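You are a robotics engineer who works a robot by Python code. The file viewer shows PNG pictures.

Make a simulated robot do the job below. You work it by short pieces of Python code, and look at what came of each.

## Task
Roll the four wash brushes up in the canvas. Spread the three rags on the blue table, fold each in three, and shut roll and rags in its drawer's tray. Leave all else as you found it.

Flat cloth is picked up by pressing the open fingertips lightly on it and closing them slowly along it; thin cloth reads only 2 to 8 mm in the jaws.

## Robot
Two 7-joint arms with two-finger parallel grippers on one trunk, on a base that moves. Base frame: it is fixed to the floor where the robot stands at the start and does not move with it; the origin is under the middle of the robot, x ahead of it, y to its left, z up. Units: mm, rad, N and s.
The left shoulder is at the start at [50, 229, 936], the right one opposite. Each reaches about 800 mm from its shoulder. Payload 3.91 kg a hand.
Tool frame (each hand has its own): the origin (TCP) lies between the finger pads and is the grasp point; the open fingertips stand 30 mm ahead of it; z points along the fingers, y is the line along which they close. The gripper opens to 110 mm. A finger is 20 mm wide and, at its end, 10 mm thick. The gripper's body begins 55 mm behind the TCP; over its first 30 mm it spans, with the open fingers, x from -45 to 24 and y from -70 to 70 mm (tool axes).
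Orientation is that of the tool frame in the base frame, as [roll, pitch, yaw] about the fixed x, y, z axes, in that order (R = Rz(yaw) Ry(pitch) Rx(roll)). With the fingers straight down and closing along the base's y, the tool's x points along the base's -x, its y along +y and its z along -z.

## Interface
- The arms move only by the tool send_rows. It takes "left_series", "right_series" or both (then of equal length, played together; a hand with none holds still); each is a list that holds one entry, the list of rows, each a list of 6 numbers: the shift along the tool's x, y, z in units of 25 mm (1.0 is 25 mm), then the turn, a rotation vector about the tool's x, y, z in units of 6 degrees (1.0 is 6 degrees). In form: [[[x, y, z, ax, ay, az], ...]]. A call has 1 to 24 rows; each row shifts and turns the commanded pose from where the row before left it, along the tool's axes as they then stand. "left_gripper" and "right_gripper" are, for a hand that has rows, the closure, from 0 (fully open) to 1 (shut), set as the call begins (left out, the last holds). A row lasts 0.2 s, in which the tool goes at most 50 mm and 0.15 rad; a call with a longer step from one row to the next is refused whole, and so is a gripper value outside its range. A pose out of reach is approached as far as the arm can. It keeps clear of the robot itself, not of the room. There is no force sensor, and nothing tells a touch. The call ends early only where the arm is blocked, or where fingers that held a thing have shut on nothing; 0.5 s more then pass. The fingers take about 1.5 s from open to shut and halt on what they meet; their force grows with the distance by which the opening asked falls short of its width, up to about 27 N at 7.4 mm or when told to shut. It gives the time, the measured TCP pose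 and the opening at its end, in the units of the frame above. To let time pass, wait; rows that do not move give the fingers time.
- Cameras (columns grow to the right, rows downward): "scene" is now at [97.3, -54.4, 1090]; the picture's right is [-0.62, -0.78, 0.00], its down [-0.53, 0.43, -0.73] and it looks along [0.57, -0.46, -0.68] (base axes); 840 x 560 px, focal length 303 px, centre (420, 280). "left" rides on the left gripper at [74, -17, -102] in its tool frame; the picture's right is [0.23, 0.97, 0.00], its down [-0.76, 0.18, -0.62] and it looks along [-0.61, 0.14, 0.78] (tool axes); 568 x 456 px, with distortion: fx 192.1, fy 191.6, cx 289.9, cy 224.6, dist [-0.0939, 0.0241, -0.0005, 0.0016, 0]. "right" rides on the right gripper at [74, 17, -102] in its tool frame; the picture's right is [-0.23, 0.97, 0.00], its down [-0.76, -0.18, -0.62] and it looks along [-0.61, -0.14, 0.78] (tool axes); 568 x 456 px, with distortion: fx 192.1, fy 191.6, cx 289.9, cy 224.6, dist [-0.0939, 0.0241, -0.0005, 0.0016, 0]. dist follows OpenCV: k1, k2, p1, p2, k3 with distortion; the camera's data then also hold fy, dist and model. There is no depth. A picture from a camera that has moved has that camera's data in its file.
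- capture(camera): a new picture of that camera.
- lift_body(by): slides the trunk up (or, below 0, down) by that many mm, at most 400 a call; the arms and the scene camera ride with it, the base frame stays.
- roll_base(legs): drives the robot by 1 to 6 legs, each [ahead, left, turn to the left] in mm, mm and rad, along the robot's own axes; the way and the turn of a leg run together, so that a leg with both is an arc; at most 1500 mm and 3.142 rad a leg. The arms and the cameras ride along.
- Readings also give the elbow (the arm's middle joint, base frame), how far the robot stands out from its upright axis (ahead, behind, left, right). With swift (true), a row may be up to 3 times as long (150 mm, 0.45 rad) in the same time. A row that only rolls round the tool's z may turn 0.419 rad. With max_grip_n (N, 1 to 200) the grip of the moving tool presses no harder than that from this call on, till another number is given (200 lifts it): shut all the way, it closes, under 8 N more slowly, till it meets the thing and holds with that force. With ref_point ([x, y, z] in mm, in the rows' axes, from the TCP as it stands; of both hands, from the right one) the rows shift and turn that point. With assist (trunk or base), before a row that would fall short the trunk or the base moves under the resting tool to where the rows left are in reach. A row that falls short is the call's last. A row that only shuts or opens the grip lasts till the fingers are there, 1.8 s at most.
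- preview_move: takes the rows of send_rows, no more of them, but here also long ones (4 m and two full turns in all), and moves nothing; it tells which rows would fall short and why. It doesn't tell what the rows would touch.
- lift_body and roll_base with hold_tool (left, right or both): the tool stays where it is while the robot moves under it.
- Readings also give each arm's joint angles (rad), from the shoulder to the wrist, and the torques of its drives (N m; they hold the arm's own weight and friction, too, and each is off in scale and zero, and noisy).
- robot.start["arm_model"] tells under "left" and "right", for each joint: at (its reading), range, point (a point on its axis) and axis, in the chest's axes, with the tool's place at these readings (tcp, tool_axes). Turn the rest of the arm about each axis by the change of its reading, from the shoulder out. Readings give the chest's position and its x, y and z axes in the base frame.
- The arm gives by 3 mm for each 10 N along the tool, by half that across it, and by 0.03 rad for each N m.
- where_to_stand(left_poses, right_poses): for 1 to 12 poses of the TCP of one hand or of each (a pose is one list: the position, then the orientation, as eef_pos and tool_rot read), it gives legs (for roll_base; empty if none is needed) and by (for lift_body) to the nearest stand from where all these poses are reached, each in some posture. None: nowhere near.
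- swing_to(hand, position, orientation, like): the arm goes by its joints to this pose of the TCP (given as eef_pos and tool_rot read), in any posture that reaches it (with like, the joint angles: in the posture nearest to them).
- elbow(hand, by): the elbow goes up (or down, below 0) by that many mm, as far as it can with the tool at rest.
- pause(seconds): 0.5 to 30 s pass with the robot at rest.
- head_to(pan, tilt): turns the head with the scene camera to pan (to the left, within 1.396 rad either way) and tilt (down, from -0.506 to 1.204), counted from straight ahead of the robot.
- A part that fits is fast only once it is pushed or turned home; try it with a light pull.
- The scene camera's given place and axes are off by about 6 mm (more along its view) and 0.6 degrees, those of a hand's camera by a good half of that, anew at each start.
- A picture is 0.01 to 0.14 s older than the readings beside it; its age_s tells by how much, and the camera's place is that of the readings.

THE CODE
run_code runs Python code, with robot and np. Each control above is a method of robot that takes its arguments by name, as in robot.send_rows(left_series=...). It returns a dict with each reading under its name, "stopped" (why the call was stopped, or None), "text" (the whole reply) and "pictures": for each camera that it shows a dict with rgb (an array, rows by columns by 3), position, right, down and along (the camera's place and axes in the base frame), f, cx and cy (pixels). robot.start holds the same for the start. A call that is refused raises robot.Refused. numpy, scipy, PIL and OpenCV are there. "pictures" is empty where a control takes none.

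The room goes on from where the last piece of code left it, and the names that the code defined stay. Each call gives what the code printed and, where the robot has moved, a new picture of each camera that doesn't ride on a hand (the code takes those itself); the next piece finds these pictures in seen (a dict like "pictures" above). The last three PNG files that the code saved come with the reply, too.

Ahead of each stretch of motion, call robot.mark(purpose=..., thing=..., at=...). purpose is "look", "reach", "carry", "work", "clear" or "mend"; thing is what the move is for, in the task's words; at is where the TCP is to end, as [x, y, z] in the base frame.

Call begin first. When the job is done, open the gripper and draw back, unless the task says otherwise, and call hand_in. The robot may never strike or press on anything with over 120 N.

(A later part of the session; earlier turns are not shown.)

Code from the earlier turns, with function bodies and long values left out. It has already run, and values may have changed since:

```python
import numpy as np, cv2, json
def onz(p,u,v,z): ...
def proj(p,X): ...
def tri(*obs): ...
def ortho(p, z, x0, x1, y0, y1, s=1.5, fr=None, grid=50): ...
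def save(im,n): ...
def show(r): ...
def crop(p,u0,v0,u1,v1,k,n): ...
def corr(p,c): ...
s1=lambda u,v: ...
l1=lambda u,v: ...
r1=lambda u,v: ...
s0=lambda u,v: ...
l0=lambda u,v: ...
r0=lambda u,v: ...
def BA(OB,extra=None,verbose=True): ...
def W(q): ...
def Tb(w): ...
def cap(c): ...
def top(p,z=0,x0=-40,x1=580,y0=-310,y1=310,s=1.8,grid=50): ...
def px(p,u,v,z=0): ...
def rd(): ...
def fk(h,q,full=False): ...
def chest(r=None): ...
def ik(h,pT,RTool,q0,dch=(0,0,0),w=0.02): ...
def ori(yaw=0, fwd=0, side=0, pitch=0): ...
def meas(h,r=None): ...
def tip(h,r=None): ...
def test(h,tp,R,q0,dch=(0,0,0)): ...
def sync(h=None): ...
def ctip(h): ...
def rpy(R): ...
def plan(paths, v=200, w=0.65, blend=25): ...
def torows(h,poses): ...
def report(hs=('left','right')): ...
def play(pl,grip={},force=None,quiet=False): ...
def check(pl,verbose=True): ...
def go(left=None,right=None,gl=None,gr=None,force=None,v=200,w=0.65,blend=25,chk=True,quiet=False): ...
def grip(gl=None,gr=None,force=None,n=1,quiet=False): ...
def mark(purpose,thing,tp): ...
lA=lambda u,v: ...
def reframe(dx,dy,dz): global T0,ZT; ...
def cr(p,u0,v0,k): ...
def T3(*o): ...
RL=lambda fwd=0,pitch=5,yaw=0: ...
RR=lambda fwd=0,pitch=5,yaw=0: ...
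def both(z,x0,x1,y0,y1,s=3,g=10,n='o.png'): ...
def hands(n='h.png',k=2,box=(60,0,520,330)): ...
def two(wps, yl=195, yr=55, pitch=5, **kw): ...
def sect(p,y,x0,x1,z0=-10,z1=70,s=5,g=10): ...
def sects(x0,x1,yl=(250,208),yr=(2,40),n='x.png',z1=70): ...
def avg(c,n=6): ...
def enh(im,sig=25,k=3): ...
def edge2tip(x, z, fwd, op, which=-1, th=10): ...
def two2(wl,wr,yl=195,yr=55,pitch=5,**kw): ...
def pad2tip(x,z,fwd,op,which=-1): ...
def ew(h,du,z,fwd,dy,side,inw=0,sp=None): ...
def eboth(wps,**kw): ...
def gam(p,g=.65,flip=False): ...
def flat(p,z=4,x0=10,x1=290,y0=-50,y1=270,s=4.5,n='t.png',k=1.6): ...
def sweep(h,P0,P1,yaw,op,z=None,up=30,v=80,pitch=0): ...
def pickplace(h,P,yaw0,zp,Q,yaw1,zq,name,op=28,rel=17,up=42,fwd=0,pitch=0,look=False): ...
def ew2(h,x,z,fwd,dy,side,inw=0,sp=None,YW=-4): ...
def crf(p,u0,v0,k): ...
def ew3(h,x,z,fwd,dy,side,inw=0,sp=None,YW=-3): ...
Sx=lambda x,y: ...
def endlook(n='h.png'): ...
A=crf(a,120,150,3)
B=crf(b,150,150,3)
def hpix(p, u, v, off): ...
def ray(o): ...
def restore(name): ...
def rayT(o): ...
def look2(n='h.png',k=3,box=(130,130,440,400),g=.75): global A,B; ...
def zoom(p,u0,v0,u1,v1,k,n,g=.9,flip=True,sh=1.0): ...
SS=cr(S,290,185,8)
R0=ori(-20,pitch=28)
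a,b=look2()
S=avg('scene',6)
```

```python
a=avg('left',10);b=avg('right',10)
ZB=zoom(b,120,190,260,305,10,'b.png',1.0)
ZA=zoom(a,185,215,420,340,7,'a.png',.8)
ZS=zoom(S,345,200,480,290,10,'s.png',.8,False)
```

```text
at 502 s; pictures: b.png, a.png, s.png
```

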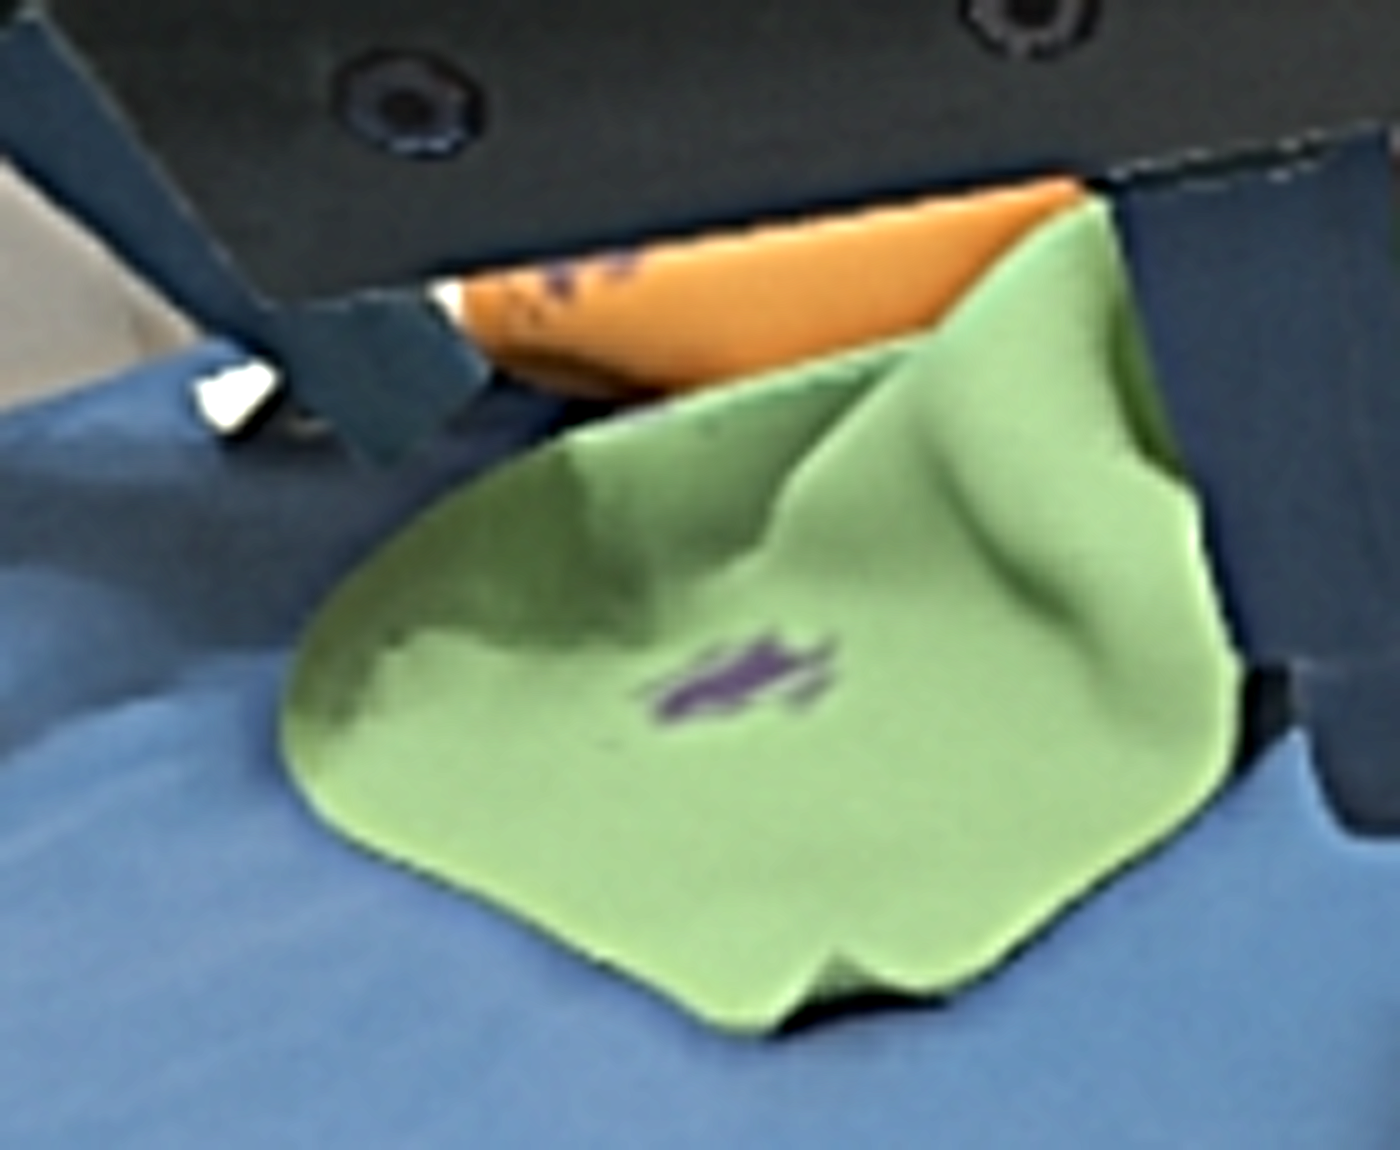

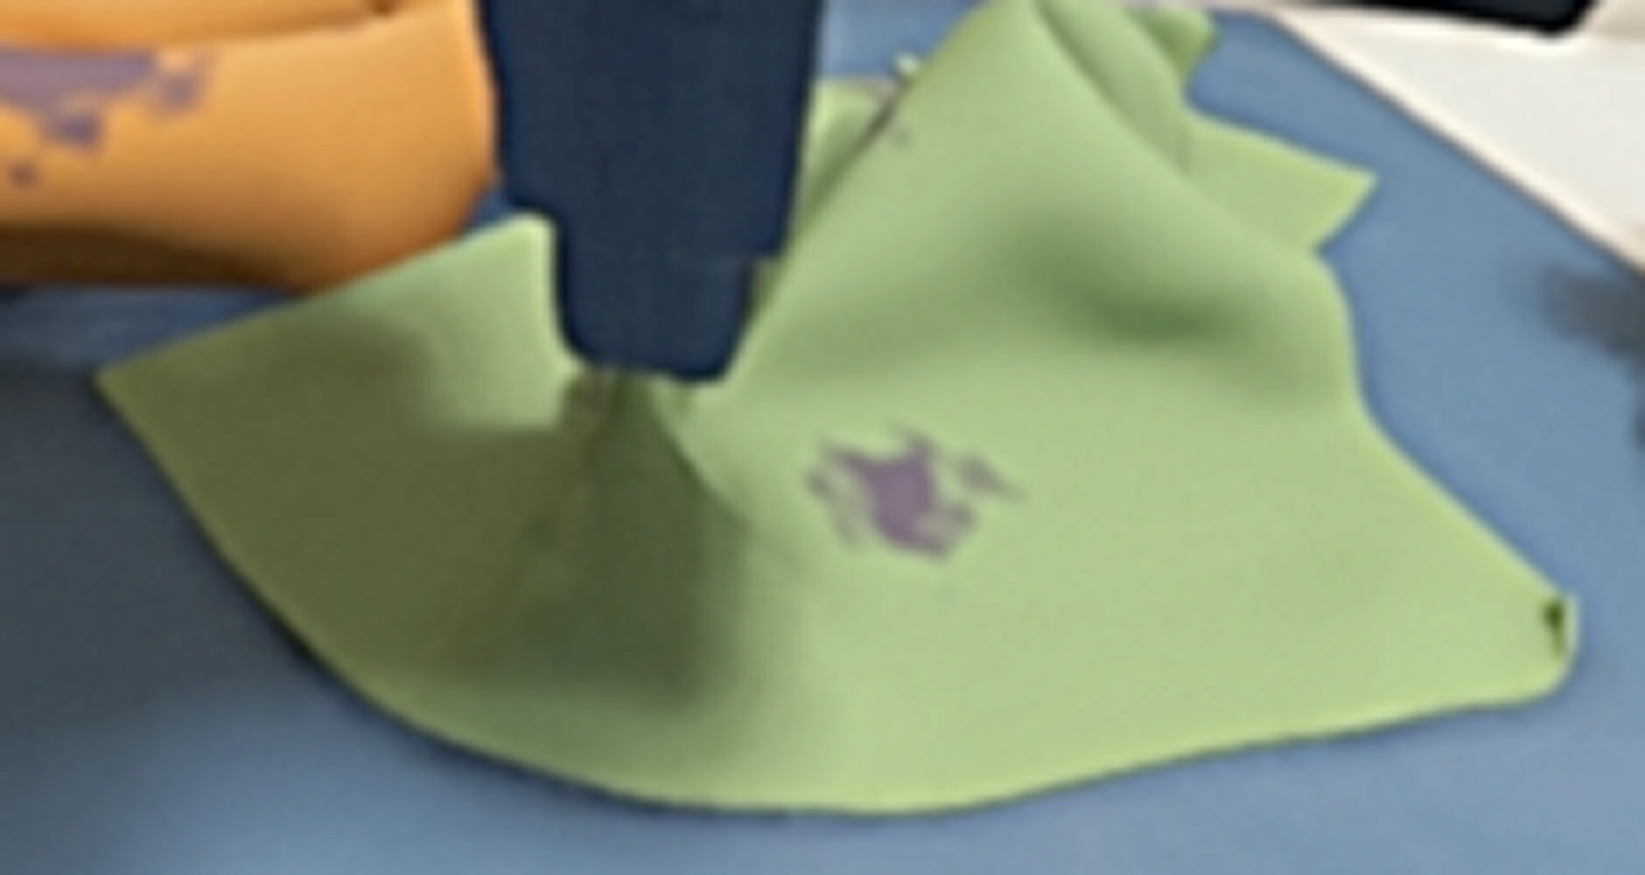

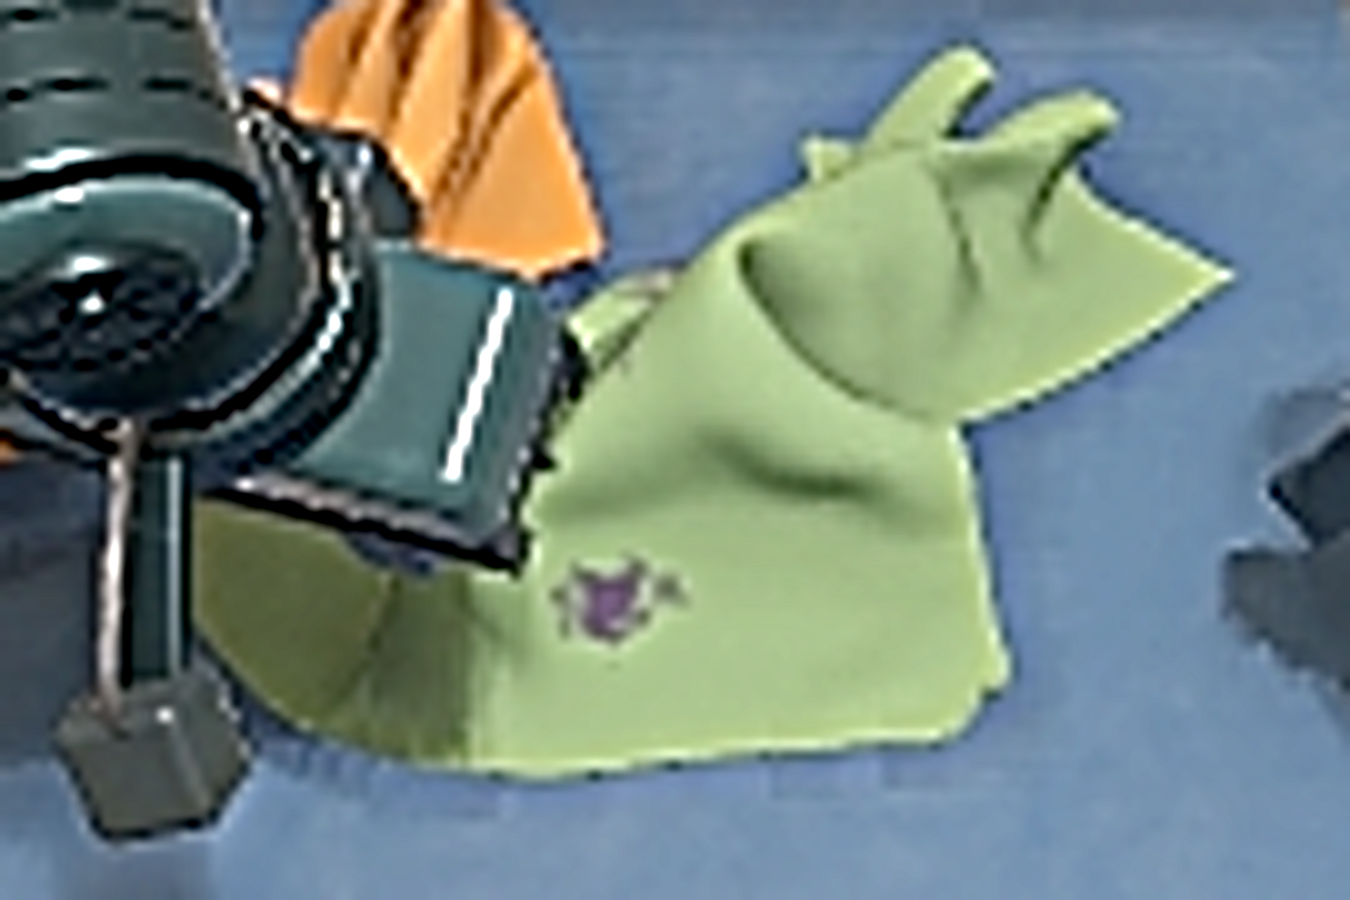

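```python
print('C2',T3(ZA(98,378),ZB(570,437)))
print('C1 tip',T3(ZA(1558,600),ZB(838,952)))
print('C1 base near',T3(ZA(1550,695),ZB(750,1033),ZS(945,740)))
print('C1 base far',T3(ZB(945,998),ZS(1008,680)))
print('C4',T3(ZA(1377,178),ZS(1232,274)))
for u,v in [(98,378),(230,560),(370,700),(640,800),(900,810),(1200,750),(1550,695)]: print([px(*ZA(u,v),z).round(0) for z in (2,15,30)])
save(np.hstack([top(gam(a,.7),2,220,400,-180,70,3.6,10),top(b,2,220,400,-180,70,3.6,10)]),'o.png')
```

```text
C2 (array([324. ,  48.4,   4.6]), [2.9, 2.9])
C1 tip (array([ 263.2, -149.4,    8.9]), [1.1, 1.1])
C1 base near (array([ 254. , -143.1,    1.9]), [1.4, 1.3, 0.3])
C1 base far (array([ 269.7, -158.1,    3.9]), [0.3, 0.3])
C4 (array([ 407. , -225.6,    1.9]), [2.1, 2.1])
[array([323.,  48.,   2.]), array([305.,  44.,  15.]), array([284.,  38.,  30.])]
[array([285.,  25.,   2.]), array([271.,  23.,  15.]), array([255.,  20.,  30.])]
[array([262.,   7.,   2.]), array([251.,   6.,  15.]), array([238.,   6.,  30.])]
[array([248., -22.,   2.]), array([238., -19.,  15.]), array([226., -16.,  30.])]
[array([244., -50.,   2.]), array([235., -44.,  15.]), array([224., -38.,  30.])]
[array([249., -89.,   2.]), array([239., -79.,  15.]), array([227., -68.,  30.])]
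[array([ 252., -142.,    2.]), array([ 242., -127.,   15.]), array([ 230., -109.,   30.])]
at 502 s; pictures: o.png
```

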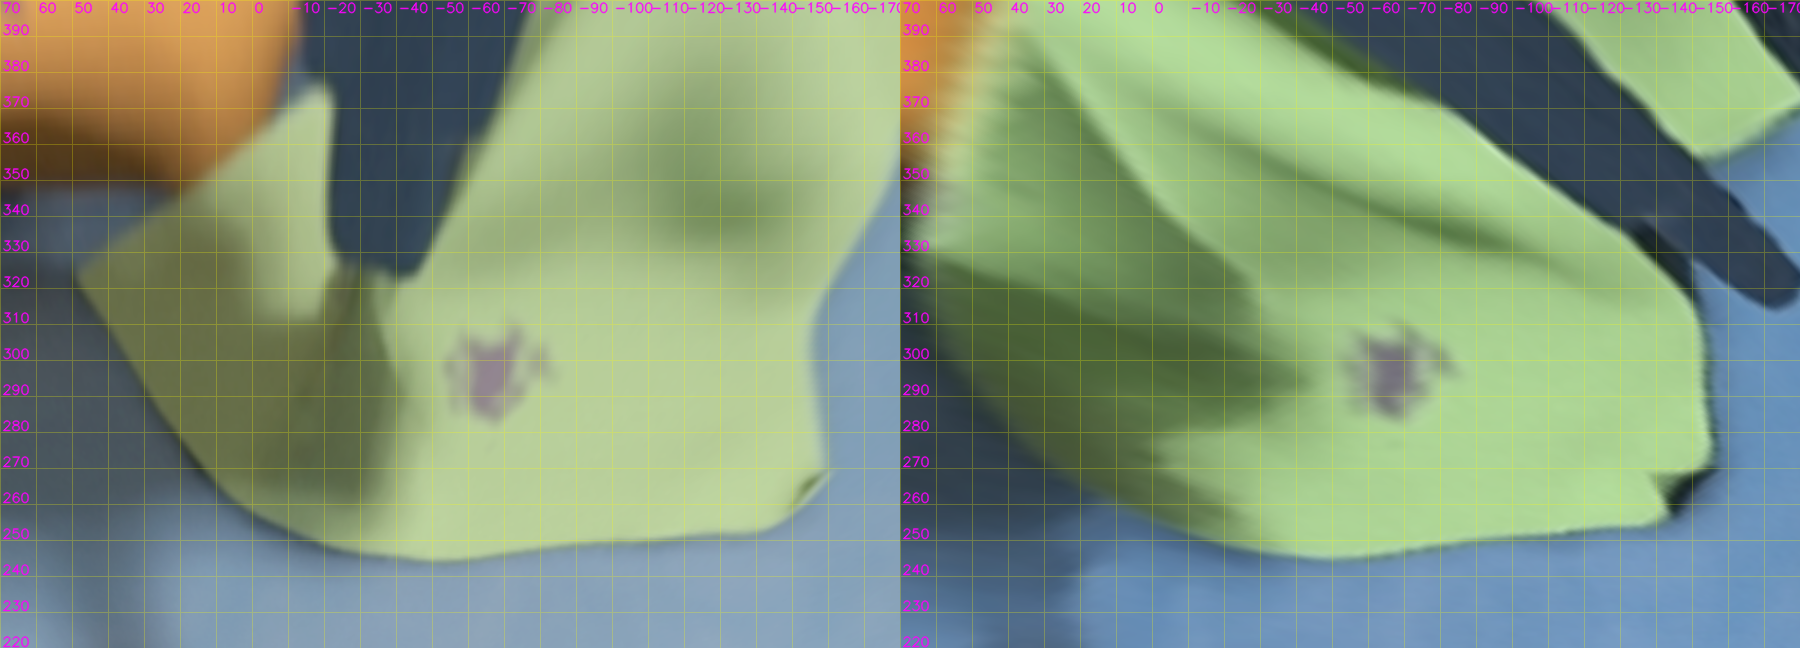

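```python
def hd(y): return np.array([np.cos(np.radians(y)),np.sin(np.radians(y)),0])
def tipat(c,yaw,pitch,z): # fingertip centre whose lowest edge is at c=(x,y,z)
    return np.array([c[0],c[1],z])+hd(yaw)*10*np.cos(np.radians(pitch))+[0,0,10*abs(np.sin(np.radians(pitch)))]
R0=ori(-83,pitch=26);R1=ori(48,pitch=26)
PL=tipat((317,25),-83,26,-2);PR=tipat((272,-140),48,26,0)
mark('reach','green rag',PL)
go(left=[(PL+[-4,3,32],R0),(PL,R0,70)],right=[(PR+[-4,-4,32],R1),(PR,R1,70)],gl=24,gr=24,blend=12)
a,b=look2('h0.png')
grip(0,0,force=20)
a,b=look2()
```

```text
left tip [318.2  15.9   3.7] dev [ 0.1 -0.2  1.3] ang 0.1 open 24.1 q [ 1.22  0.26 -1.58  0.61  1.92 -1.05 -1.26]
  right tip [ 277.9 -132.8    6.6] dev [-0.1  0.6  2.2] ang 0.3 open 22.2 q [ 1.25  0.38 -1.74  1.24  1.31 -0.76  0.12]
  left tip [318.4  15.7   3.9] dev [ 0.3 -0.4  1.5] ang 0.3 open 2.2 q [ 1.22  0.26 -1.58  0.6   1.92 -1.06 -1.27]
  right tip [ 278.3 -132.9    6.7] dev [0.3 0.4 2.3] ang 0.2 open 0.0 q [ 1.25  0.37 -1.73  1.24  1.32 -0.76  0.11]
at 510 s; pictures: scene, h0.png, h.png
```

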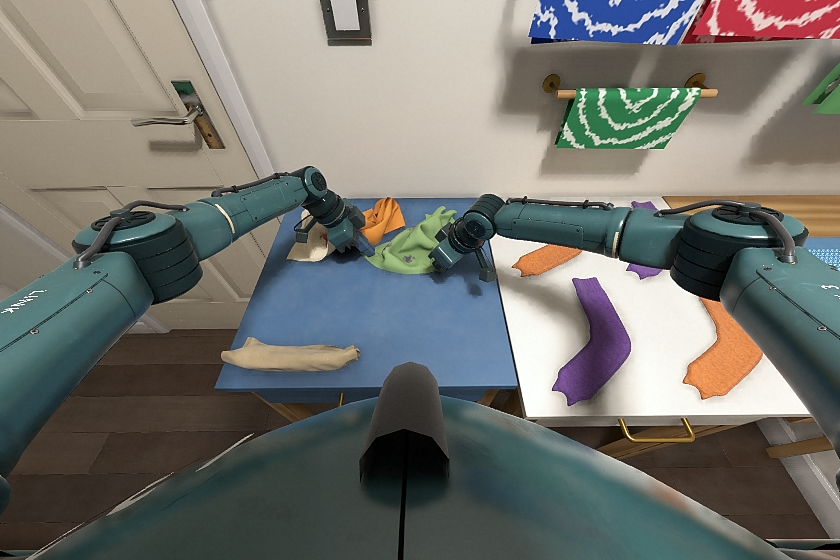

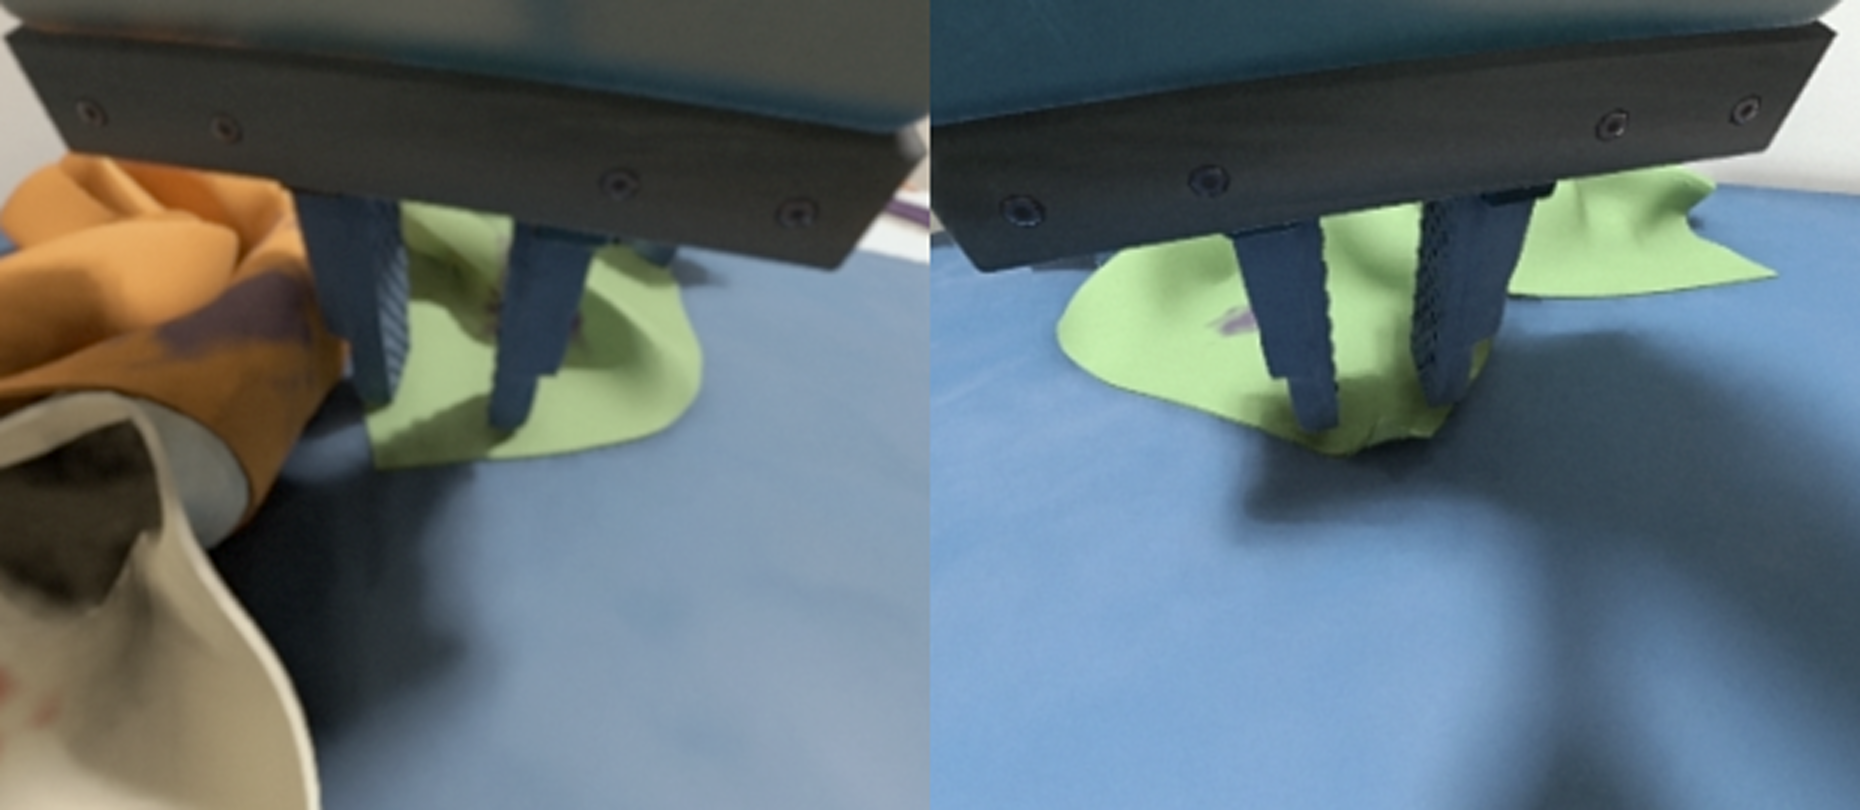

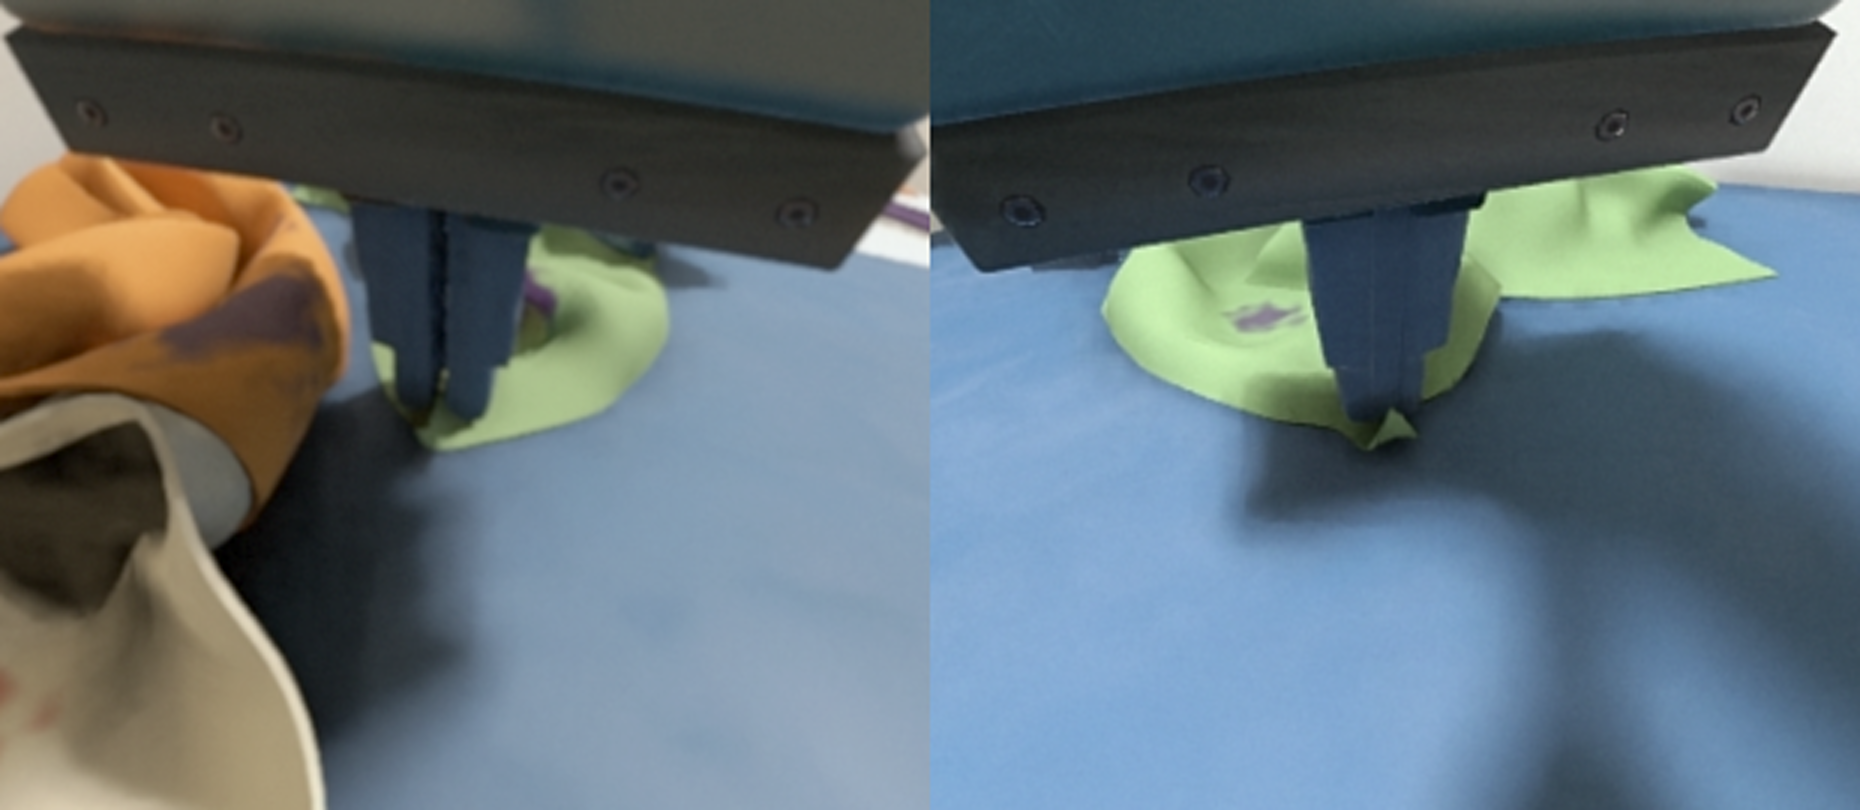

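```python
mark('carry','green rag',PL+[-10,0,28])
go(left=[(PL+[-10,0,28],ori(-75,pitch=26))],right=[(PR+[-3,-4,24],R1)],v=100)
a,b=look2()
```

```text
left tip [308.4  16.2  30.4] dev [0.3 0.1 0. ] ang 0.4 open 2.2 q [ 1.29  0.41 -1.66  0.93  1.87 -0.95 -0.94]
  right tip [ 274.8 -137.4   28.4] dev [-0.3 -0.1  0. ] ang 0.2 open 0.0 q [ 1.29  0.41 -1.72  1.31  1.32 -0.81  0.14]
at 511 s; pictures: scene, h.png
```

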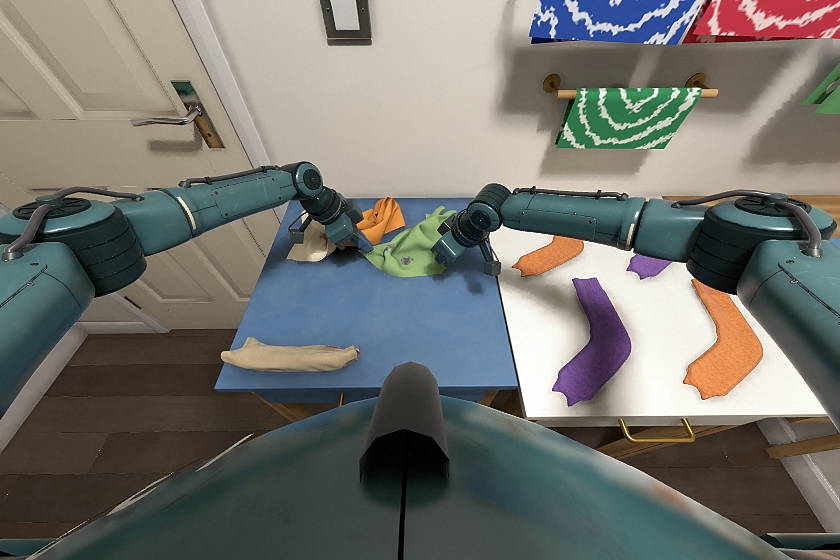

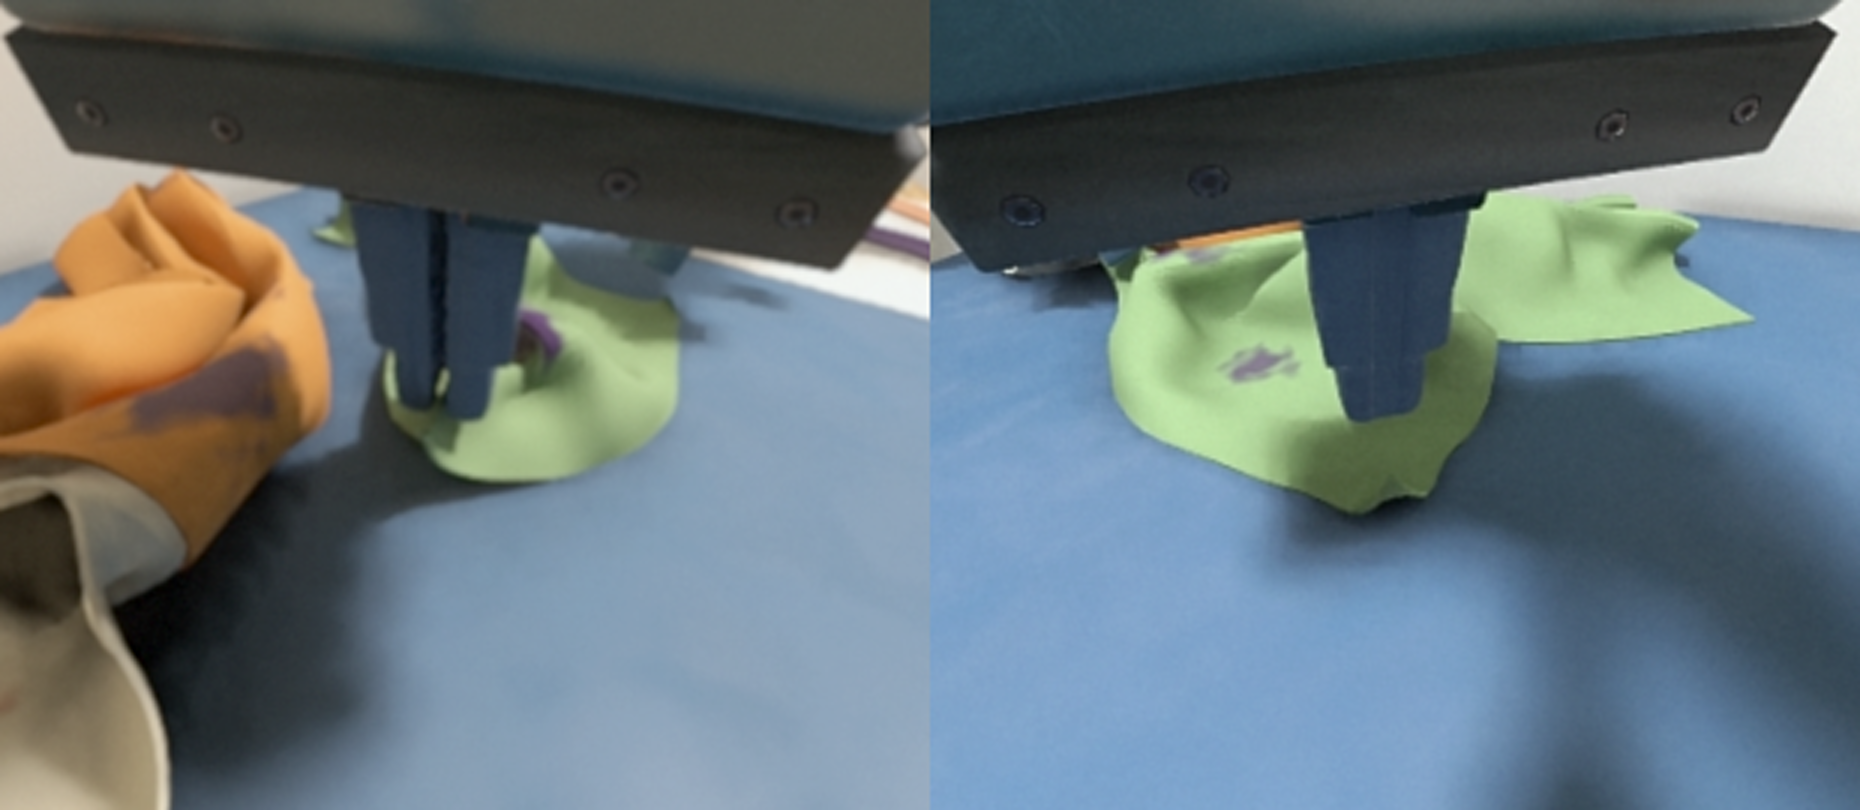

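```python
for u,v in [(1358,513),(1425,495),(1250,470),(1130,410),(1470,430),(1497,340)]: print(px(*B(u,v),2).round(0))
c0=(px(*B(1358,513),2)+px(*B(1425,495),2))/2
R1=ori(48,pitch=12)
PR=tipat(c0+hd(50)*18,48,12,-0.5);print(PR)
mark('mend','green rag',PR)
go(right=[(PR+[0,0,20],R1),(PR,R1,50)],gr=32,blend=8,v=60)
a,b=look2('h0.png')
grip(gr=0,force=20)
a,b=look2()
```

```text
[ 255. -143.    2.]
[ 269. -155.    2.]
[ 252. -106.    2.]
[251. -45.   2.]
[ 298. -153.    2.]
[ 350. -137.    2.]
[ 280.11 -127.94    1.58]
  right tip [ 280.4 -127.6    4.5] dev [0.3 0.3 2.9] ang 0.2 open 31.8 q [ 1.28  0.18 -1.73  0.97  1.44 -1.03 -0.  ]
  right tip [ 280.3 -127.2    4.5] dev [0.2 0.8 2.9] ang 0.3 open 2.2 q [ 1.29  0.18 -1.74  0.98  1.46 -1.02 -0.01]
at 515 s; pictures: scene, h0.png, h.png
```

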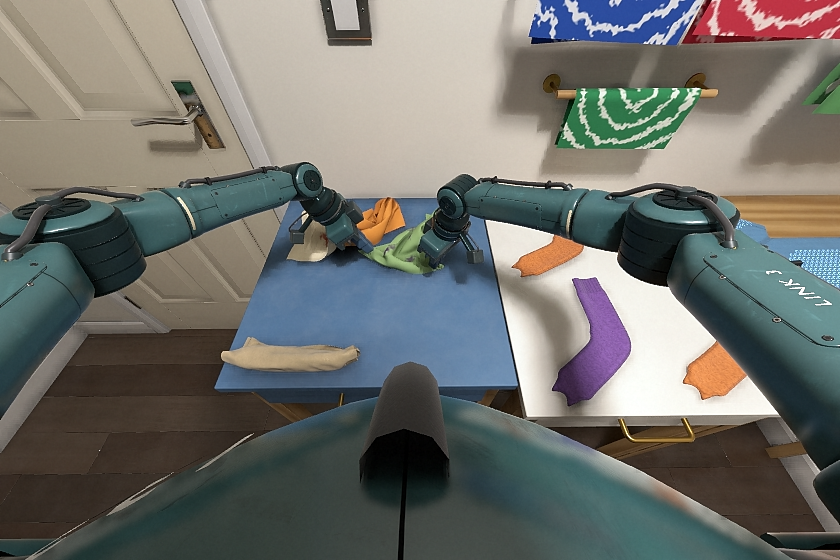

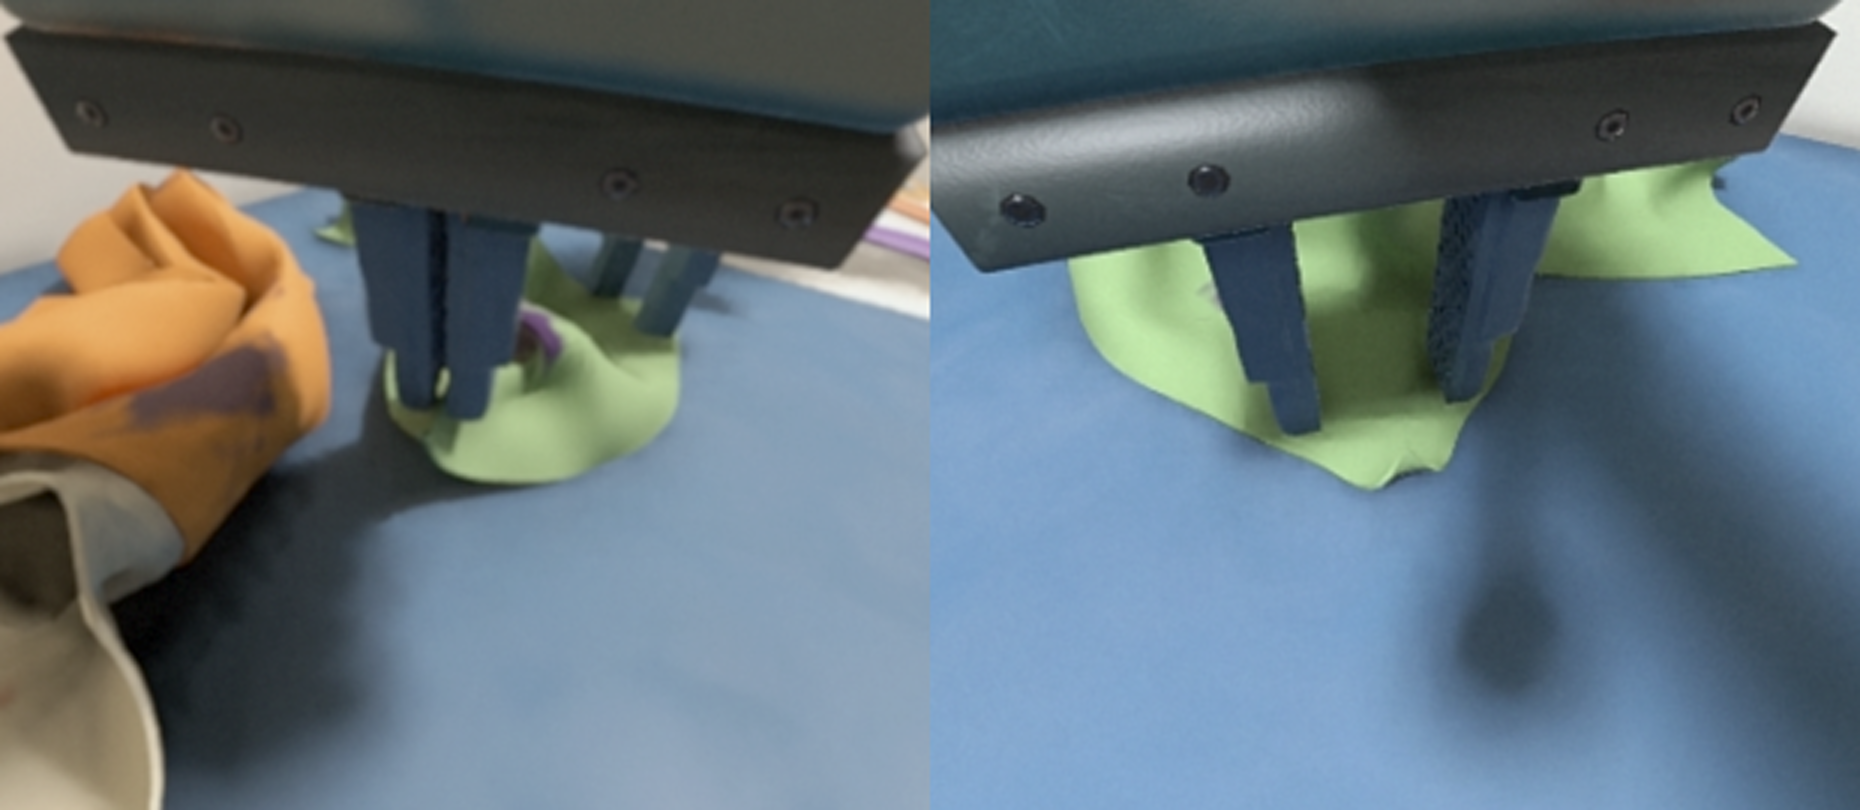

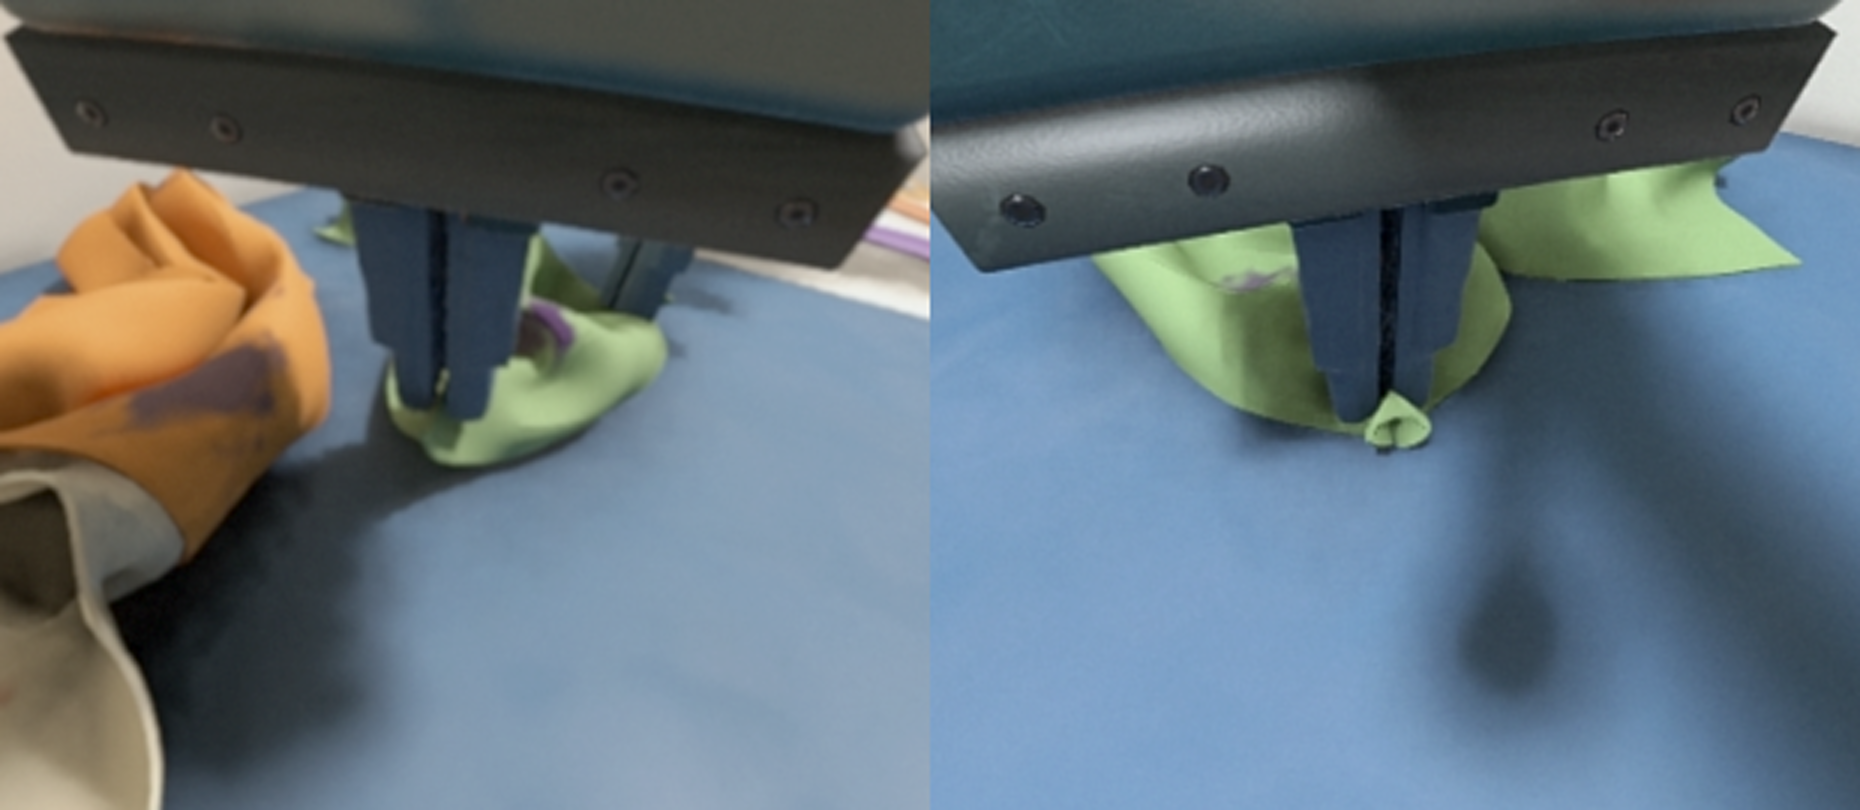

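```python
mark('carry','green rag',[262,-60,255])
go(left=[([300,0,120],ori(-55,pitch=24)),([262,-60,255],ori(-35,pitch=24))],right=[([285,-158,110],ori(45,pitch=18)),([262,-226,255],ori(40,pitch=24))],v=150,blend=40)
S=avg('scene',4);ZS=zoom(S,360,150,560,320,7,'s.png',.9,False,.4)
a,b=hands('h.png',2,(60,0,520,400))
```

```text
left tip [262.2 -60.  254. ] dev [ 0.2  0.  -1. ] ang 0.3 open 2.2 q [ 1.83  0.43 -1.78  1.55  1.61 -1.11  0.53]
  right tip [ 261.5 -225.8  255.1] dev [-0.5  0.2  0.1] ang 0.2 open 2.2 q [ 1.7   0.71 -1.6   1.63  1.58 -1.22  0.23]
at 518 s; pictures: scene, s.png, h.png
```

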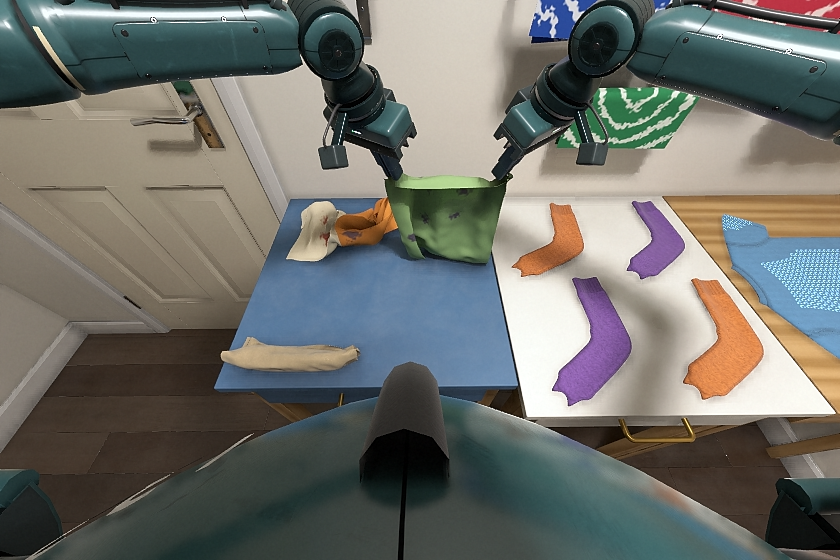

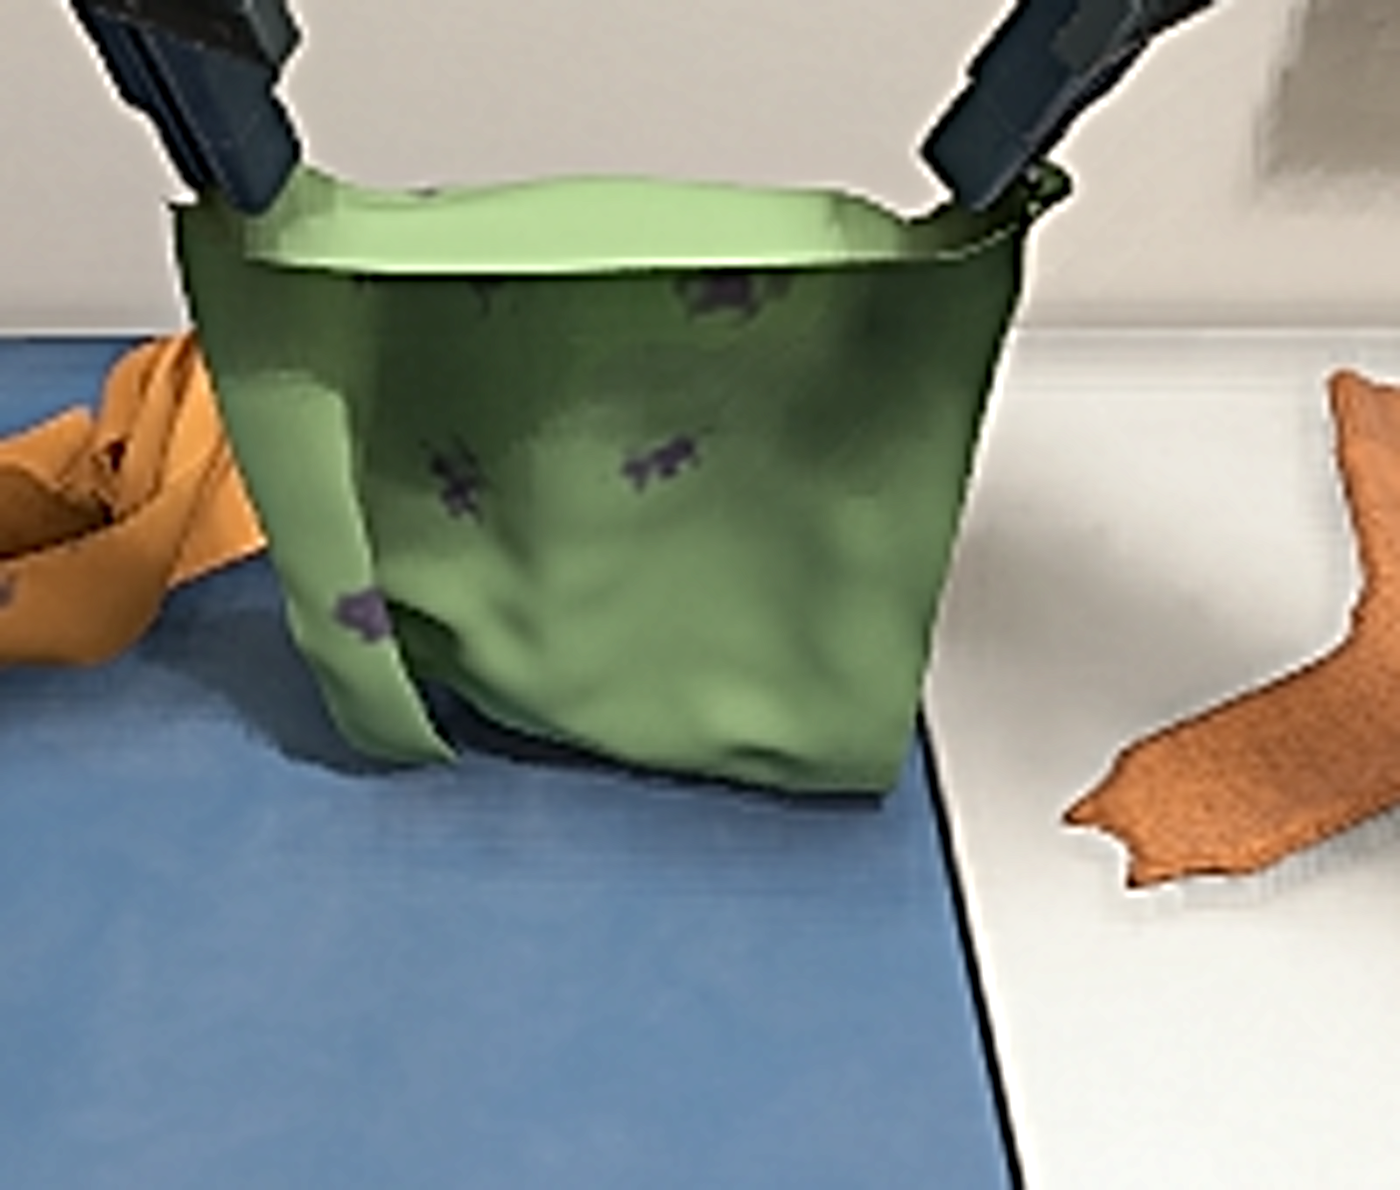

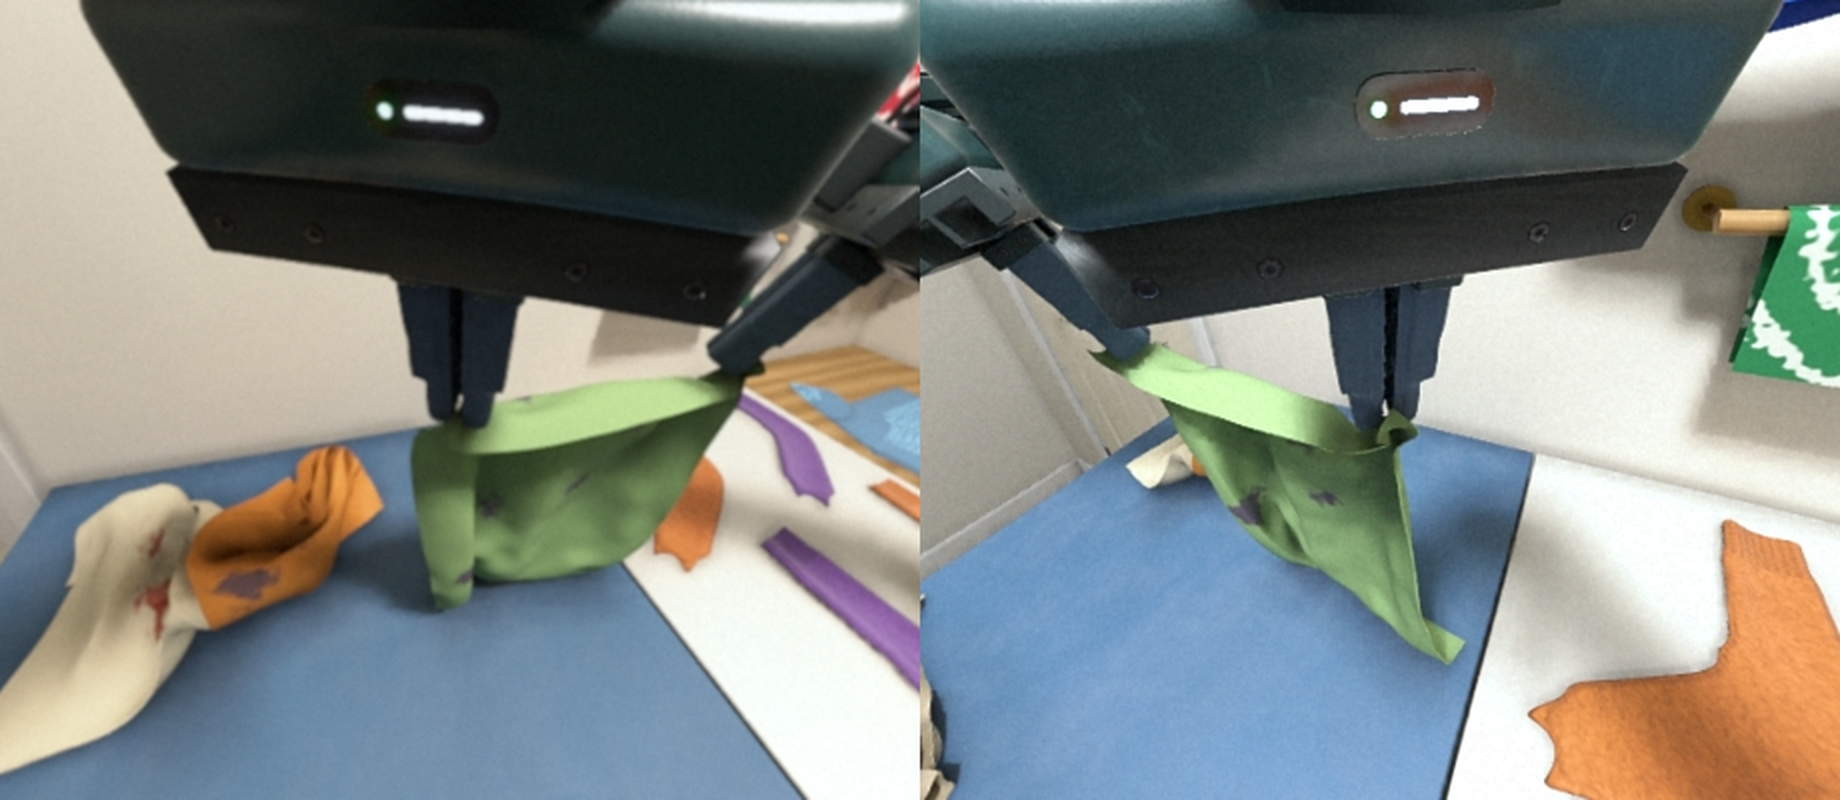

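```python
def HP(p,off,box=(60,0,520,400),k=2): return lambda u,v:(p,box[2]-1-((u-off+.5)/k-.5),box[3]-1-((v+.5)/k-.5))
A=HP(a,0);B=HP(b,920)
print('BL corner',T3(ZS(457,762),A(470,598)))
print('BR fold',T3(ZS(885,792),B(1450,662)))
print('stain side',T3(ZS(362,612),A(463,578),B(1247,515)))
print('stain mid',T3(ZS(660,462),A(577,485),B(1324,497)))
print('stain left',T3(ZS(455,480),A(490,507),B(1255,495)))
print('L corner',T3(ZS(170,205),B(1090,352)))
print('R corner',T3(ZS(1070,185),A(765,370)))
```

```text
BL corner (array([ 302.1, -111.4,    0.8]), [0.2, 0.2])
BR fold (array([ 278.7, -252.2,   10.4]), [0.1, 0.1])
stain side (array([274.3, -81.9,  96.7]), [1.1, 0.8, 0.6])
stain mid (array([ 279.9, -165.2,  150.5]), [1.0, 0.0, 1.0])
stain left (array([ 281.1, -105.9,  139.3]), [3.5, 8.9, 10.5])
L corner (array([240.5, -41.6, 257.3]), [0.4, 0.4])
R corner (array([ 244. , -246.9,  256.1]), [2.8, 2.8])
at 518 s; pictures: none, as the robot has not moved
```

```python
mark('work','green rag',[268,-50,300])
go(left=[([268,-48,300],ori(-25,pitch=24))],right=[([268,-230,300],ori(35,pitch=24))],v=150)
robot.pause(seconds=0.5)
S=avg('scene',4);ZS=zoom(S,360,110,560,290,7,'s.png',.9,False,.4)
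a,b=hands('h.png',2,(60,0,520,400));A=HP(a,0);B=HP(b,920)
```

```text
left tip [268.  -49.5 300.1] dev [ 0.  -1.5  0.1] ang 0.2 open 2.2 q [ 1.92  0.41 -1.75  1.52  1.62 -1.22  0.69]
  right tip [ 268.3 -228.4  299.6] dev [ 0.3  1.6 -0.4] ang 0.3 open 2.2 q [ 1.77  0.69 -1.56  1.59  1.6  -1.3   0.3 ]
at 522 s; pictures: scene, s.png, h.png
```

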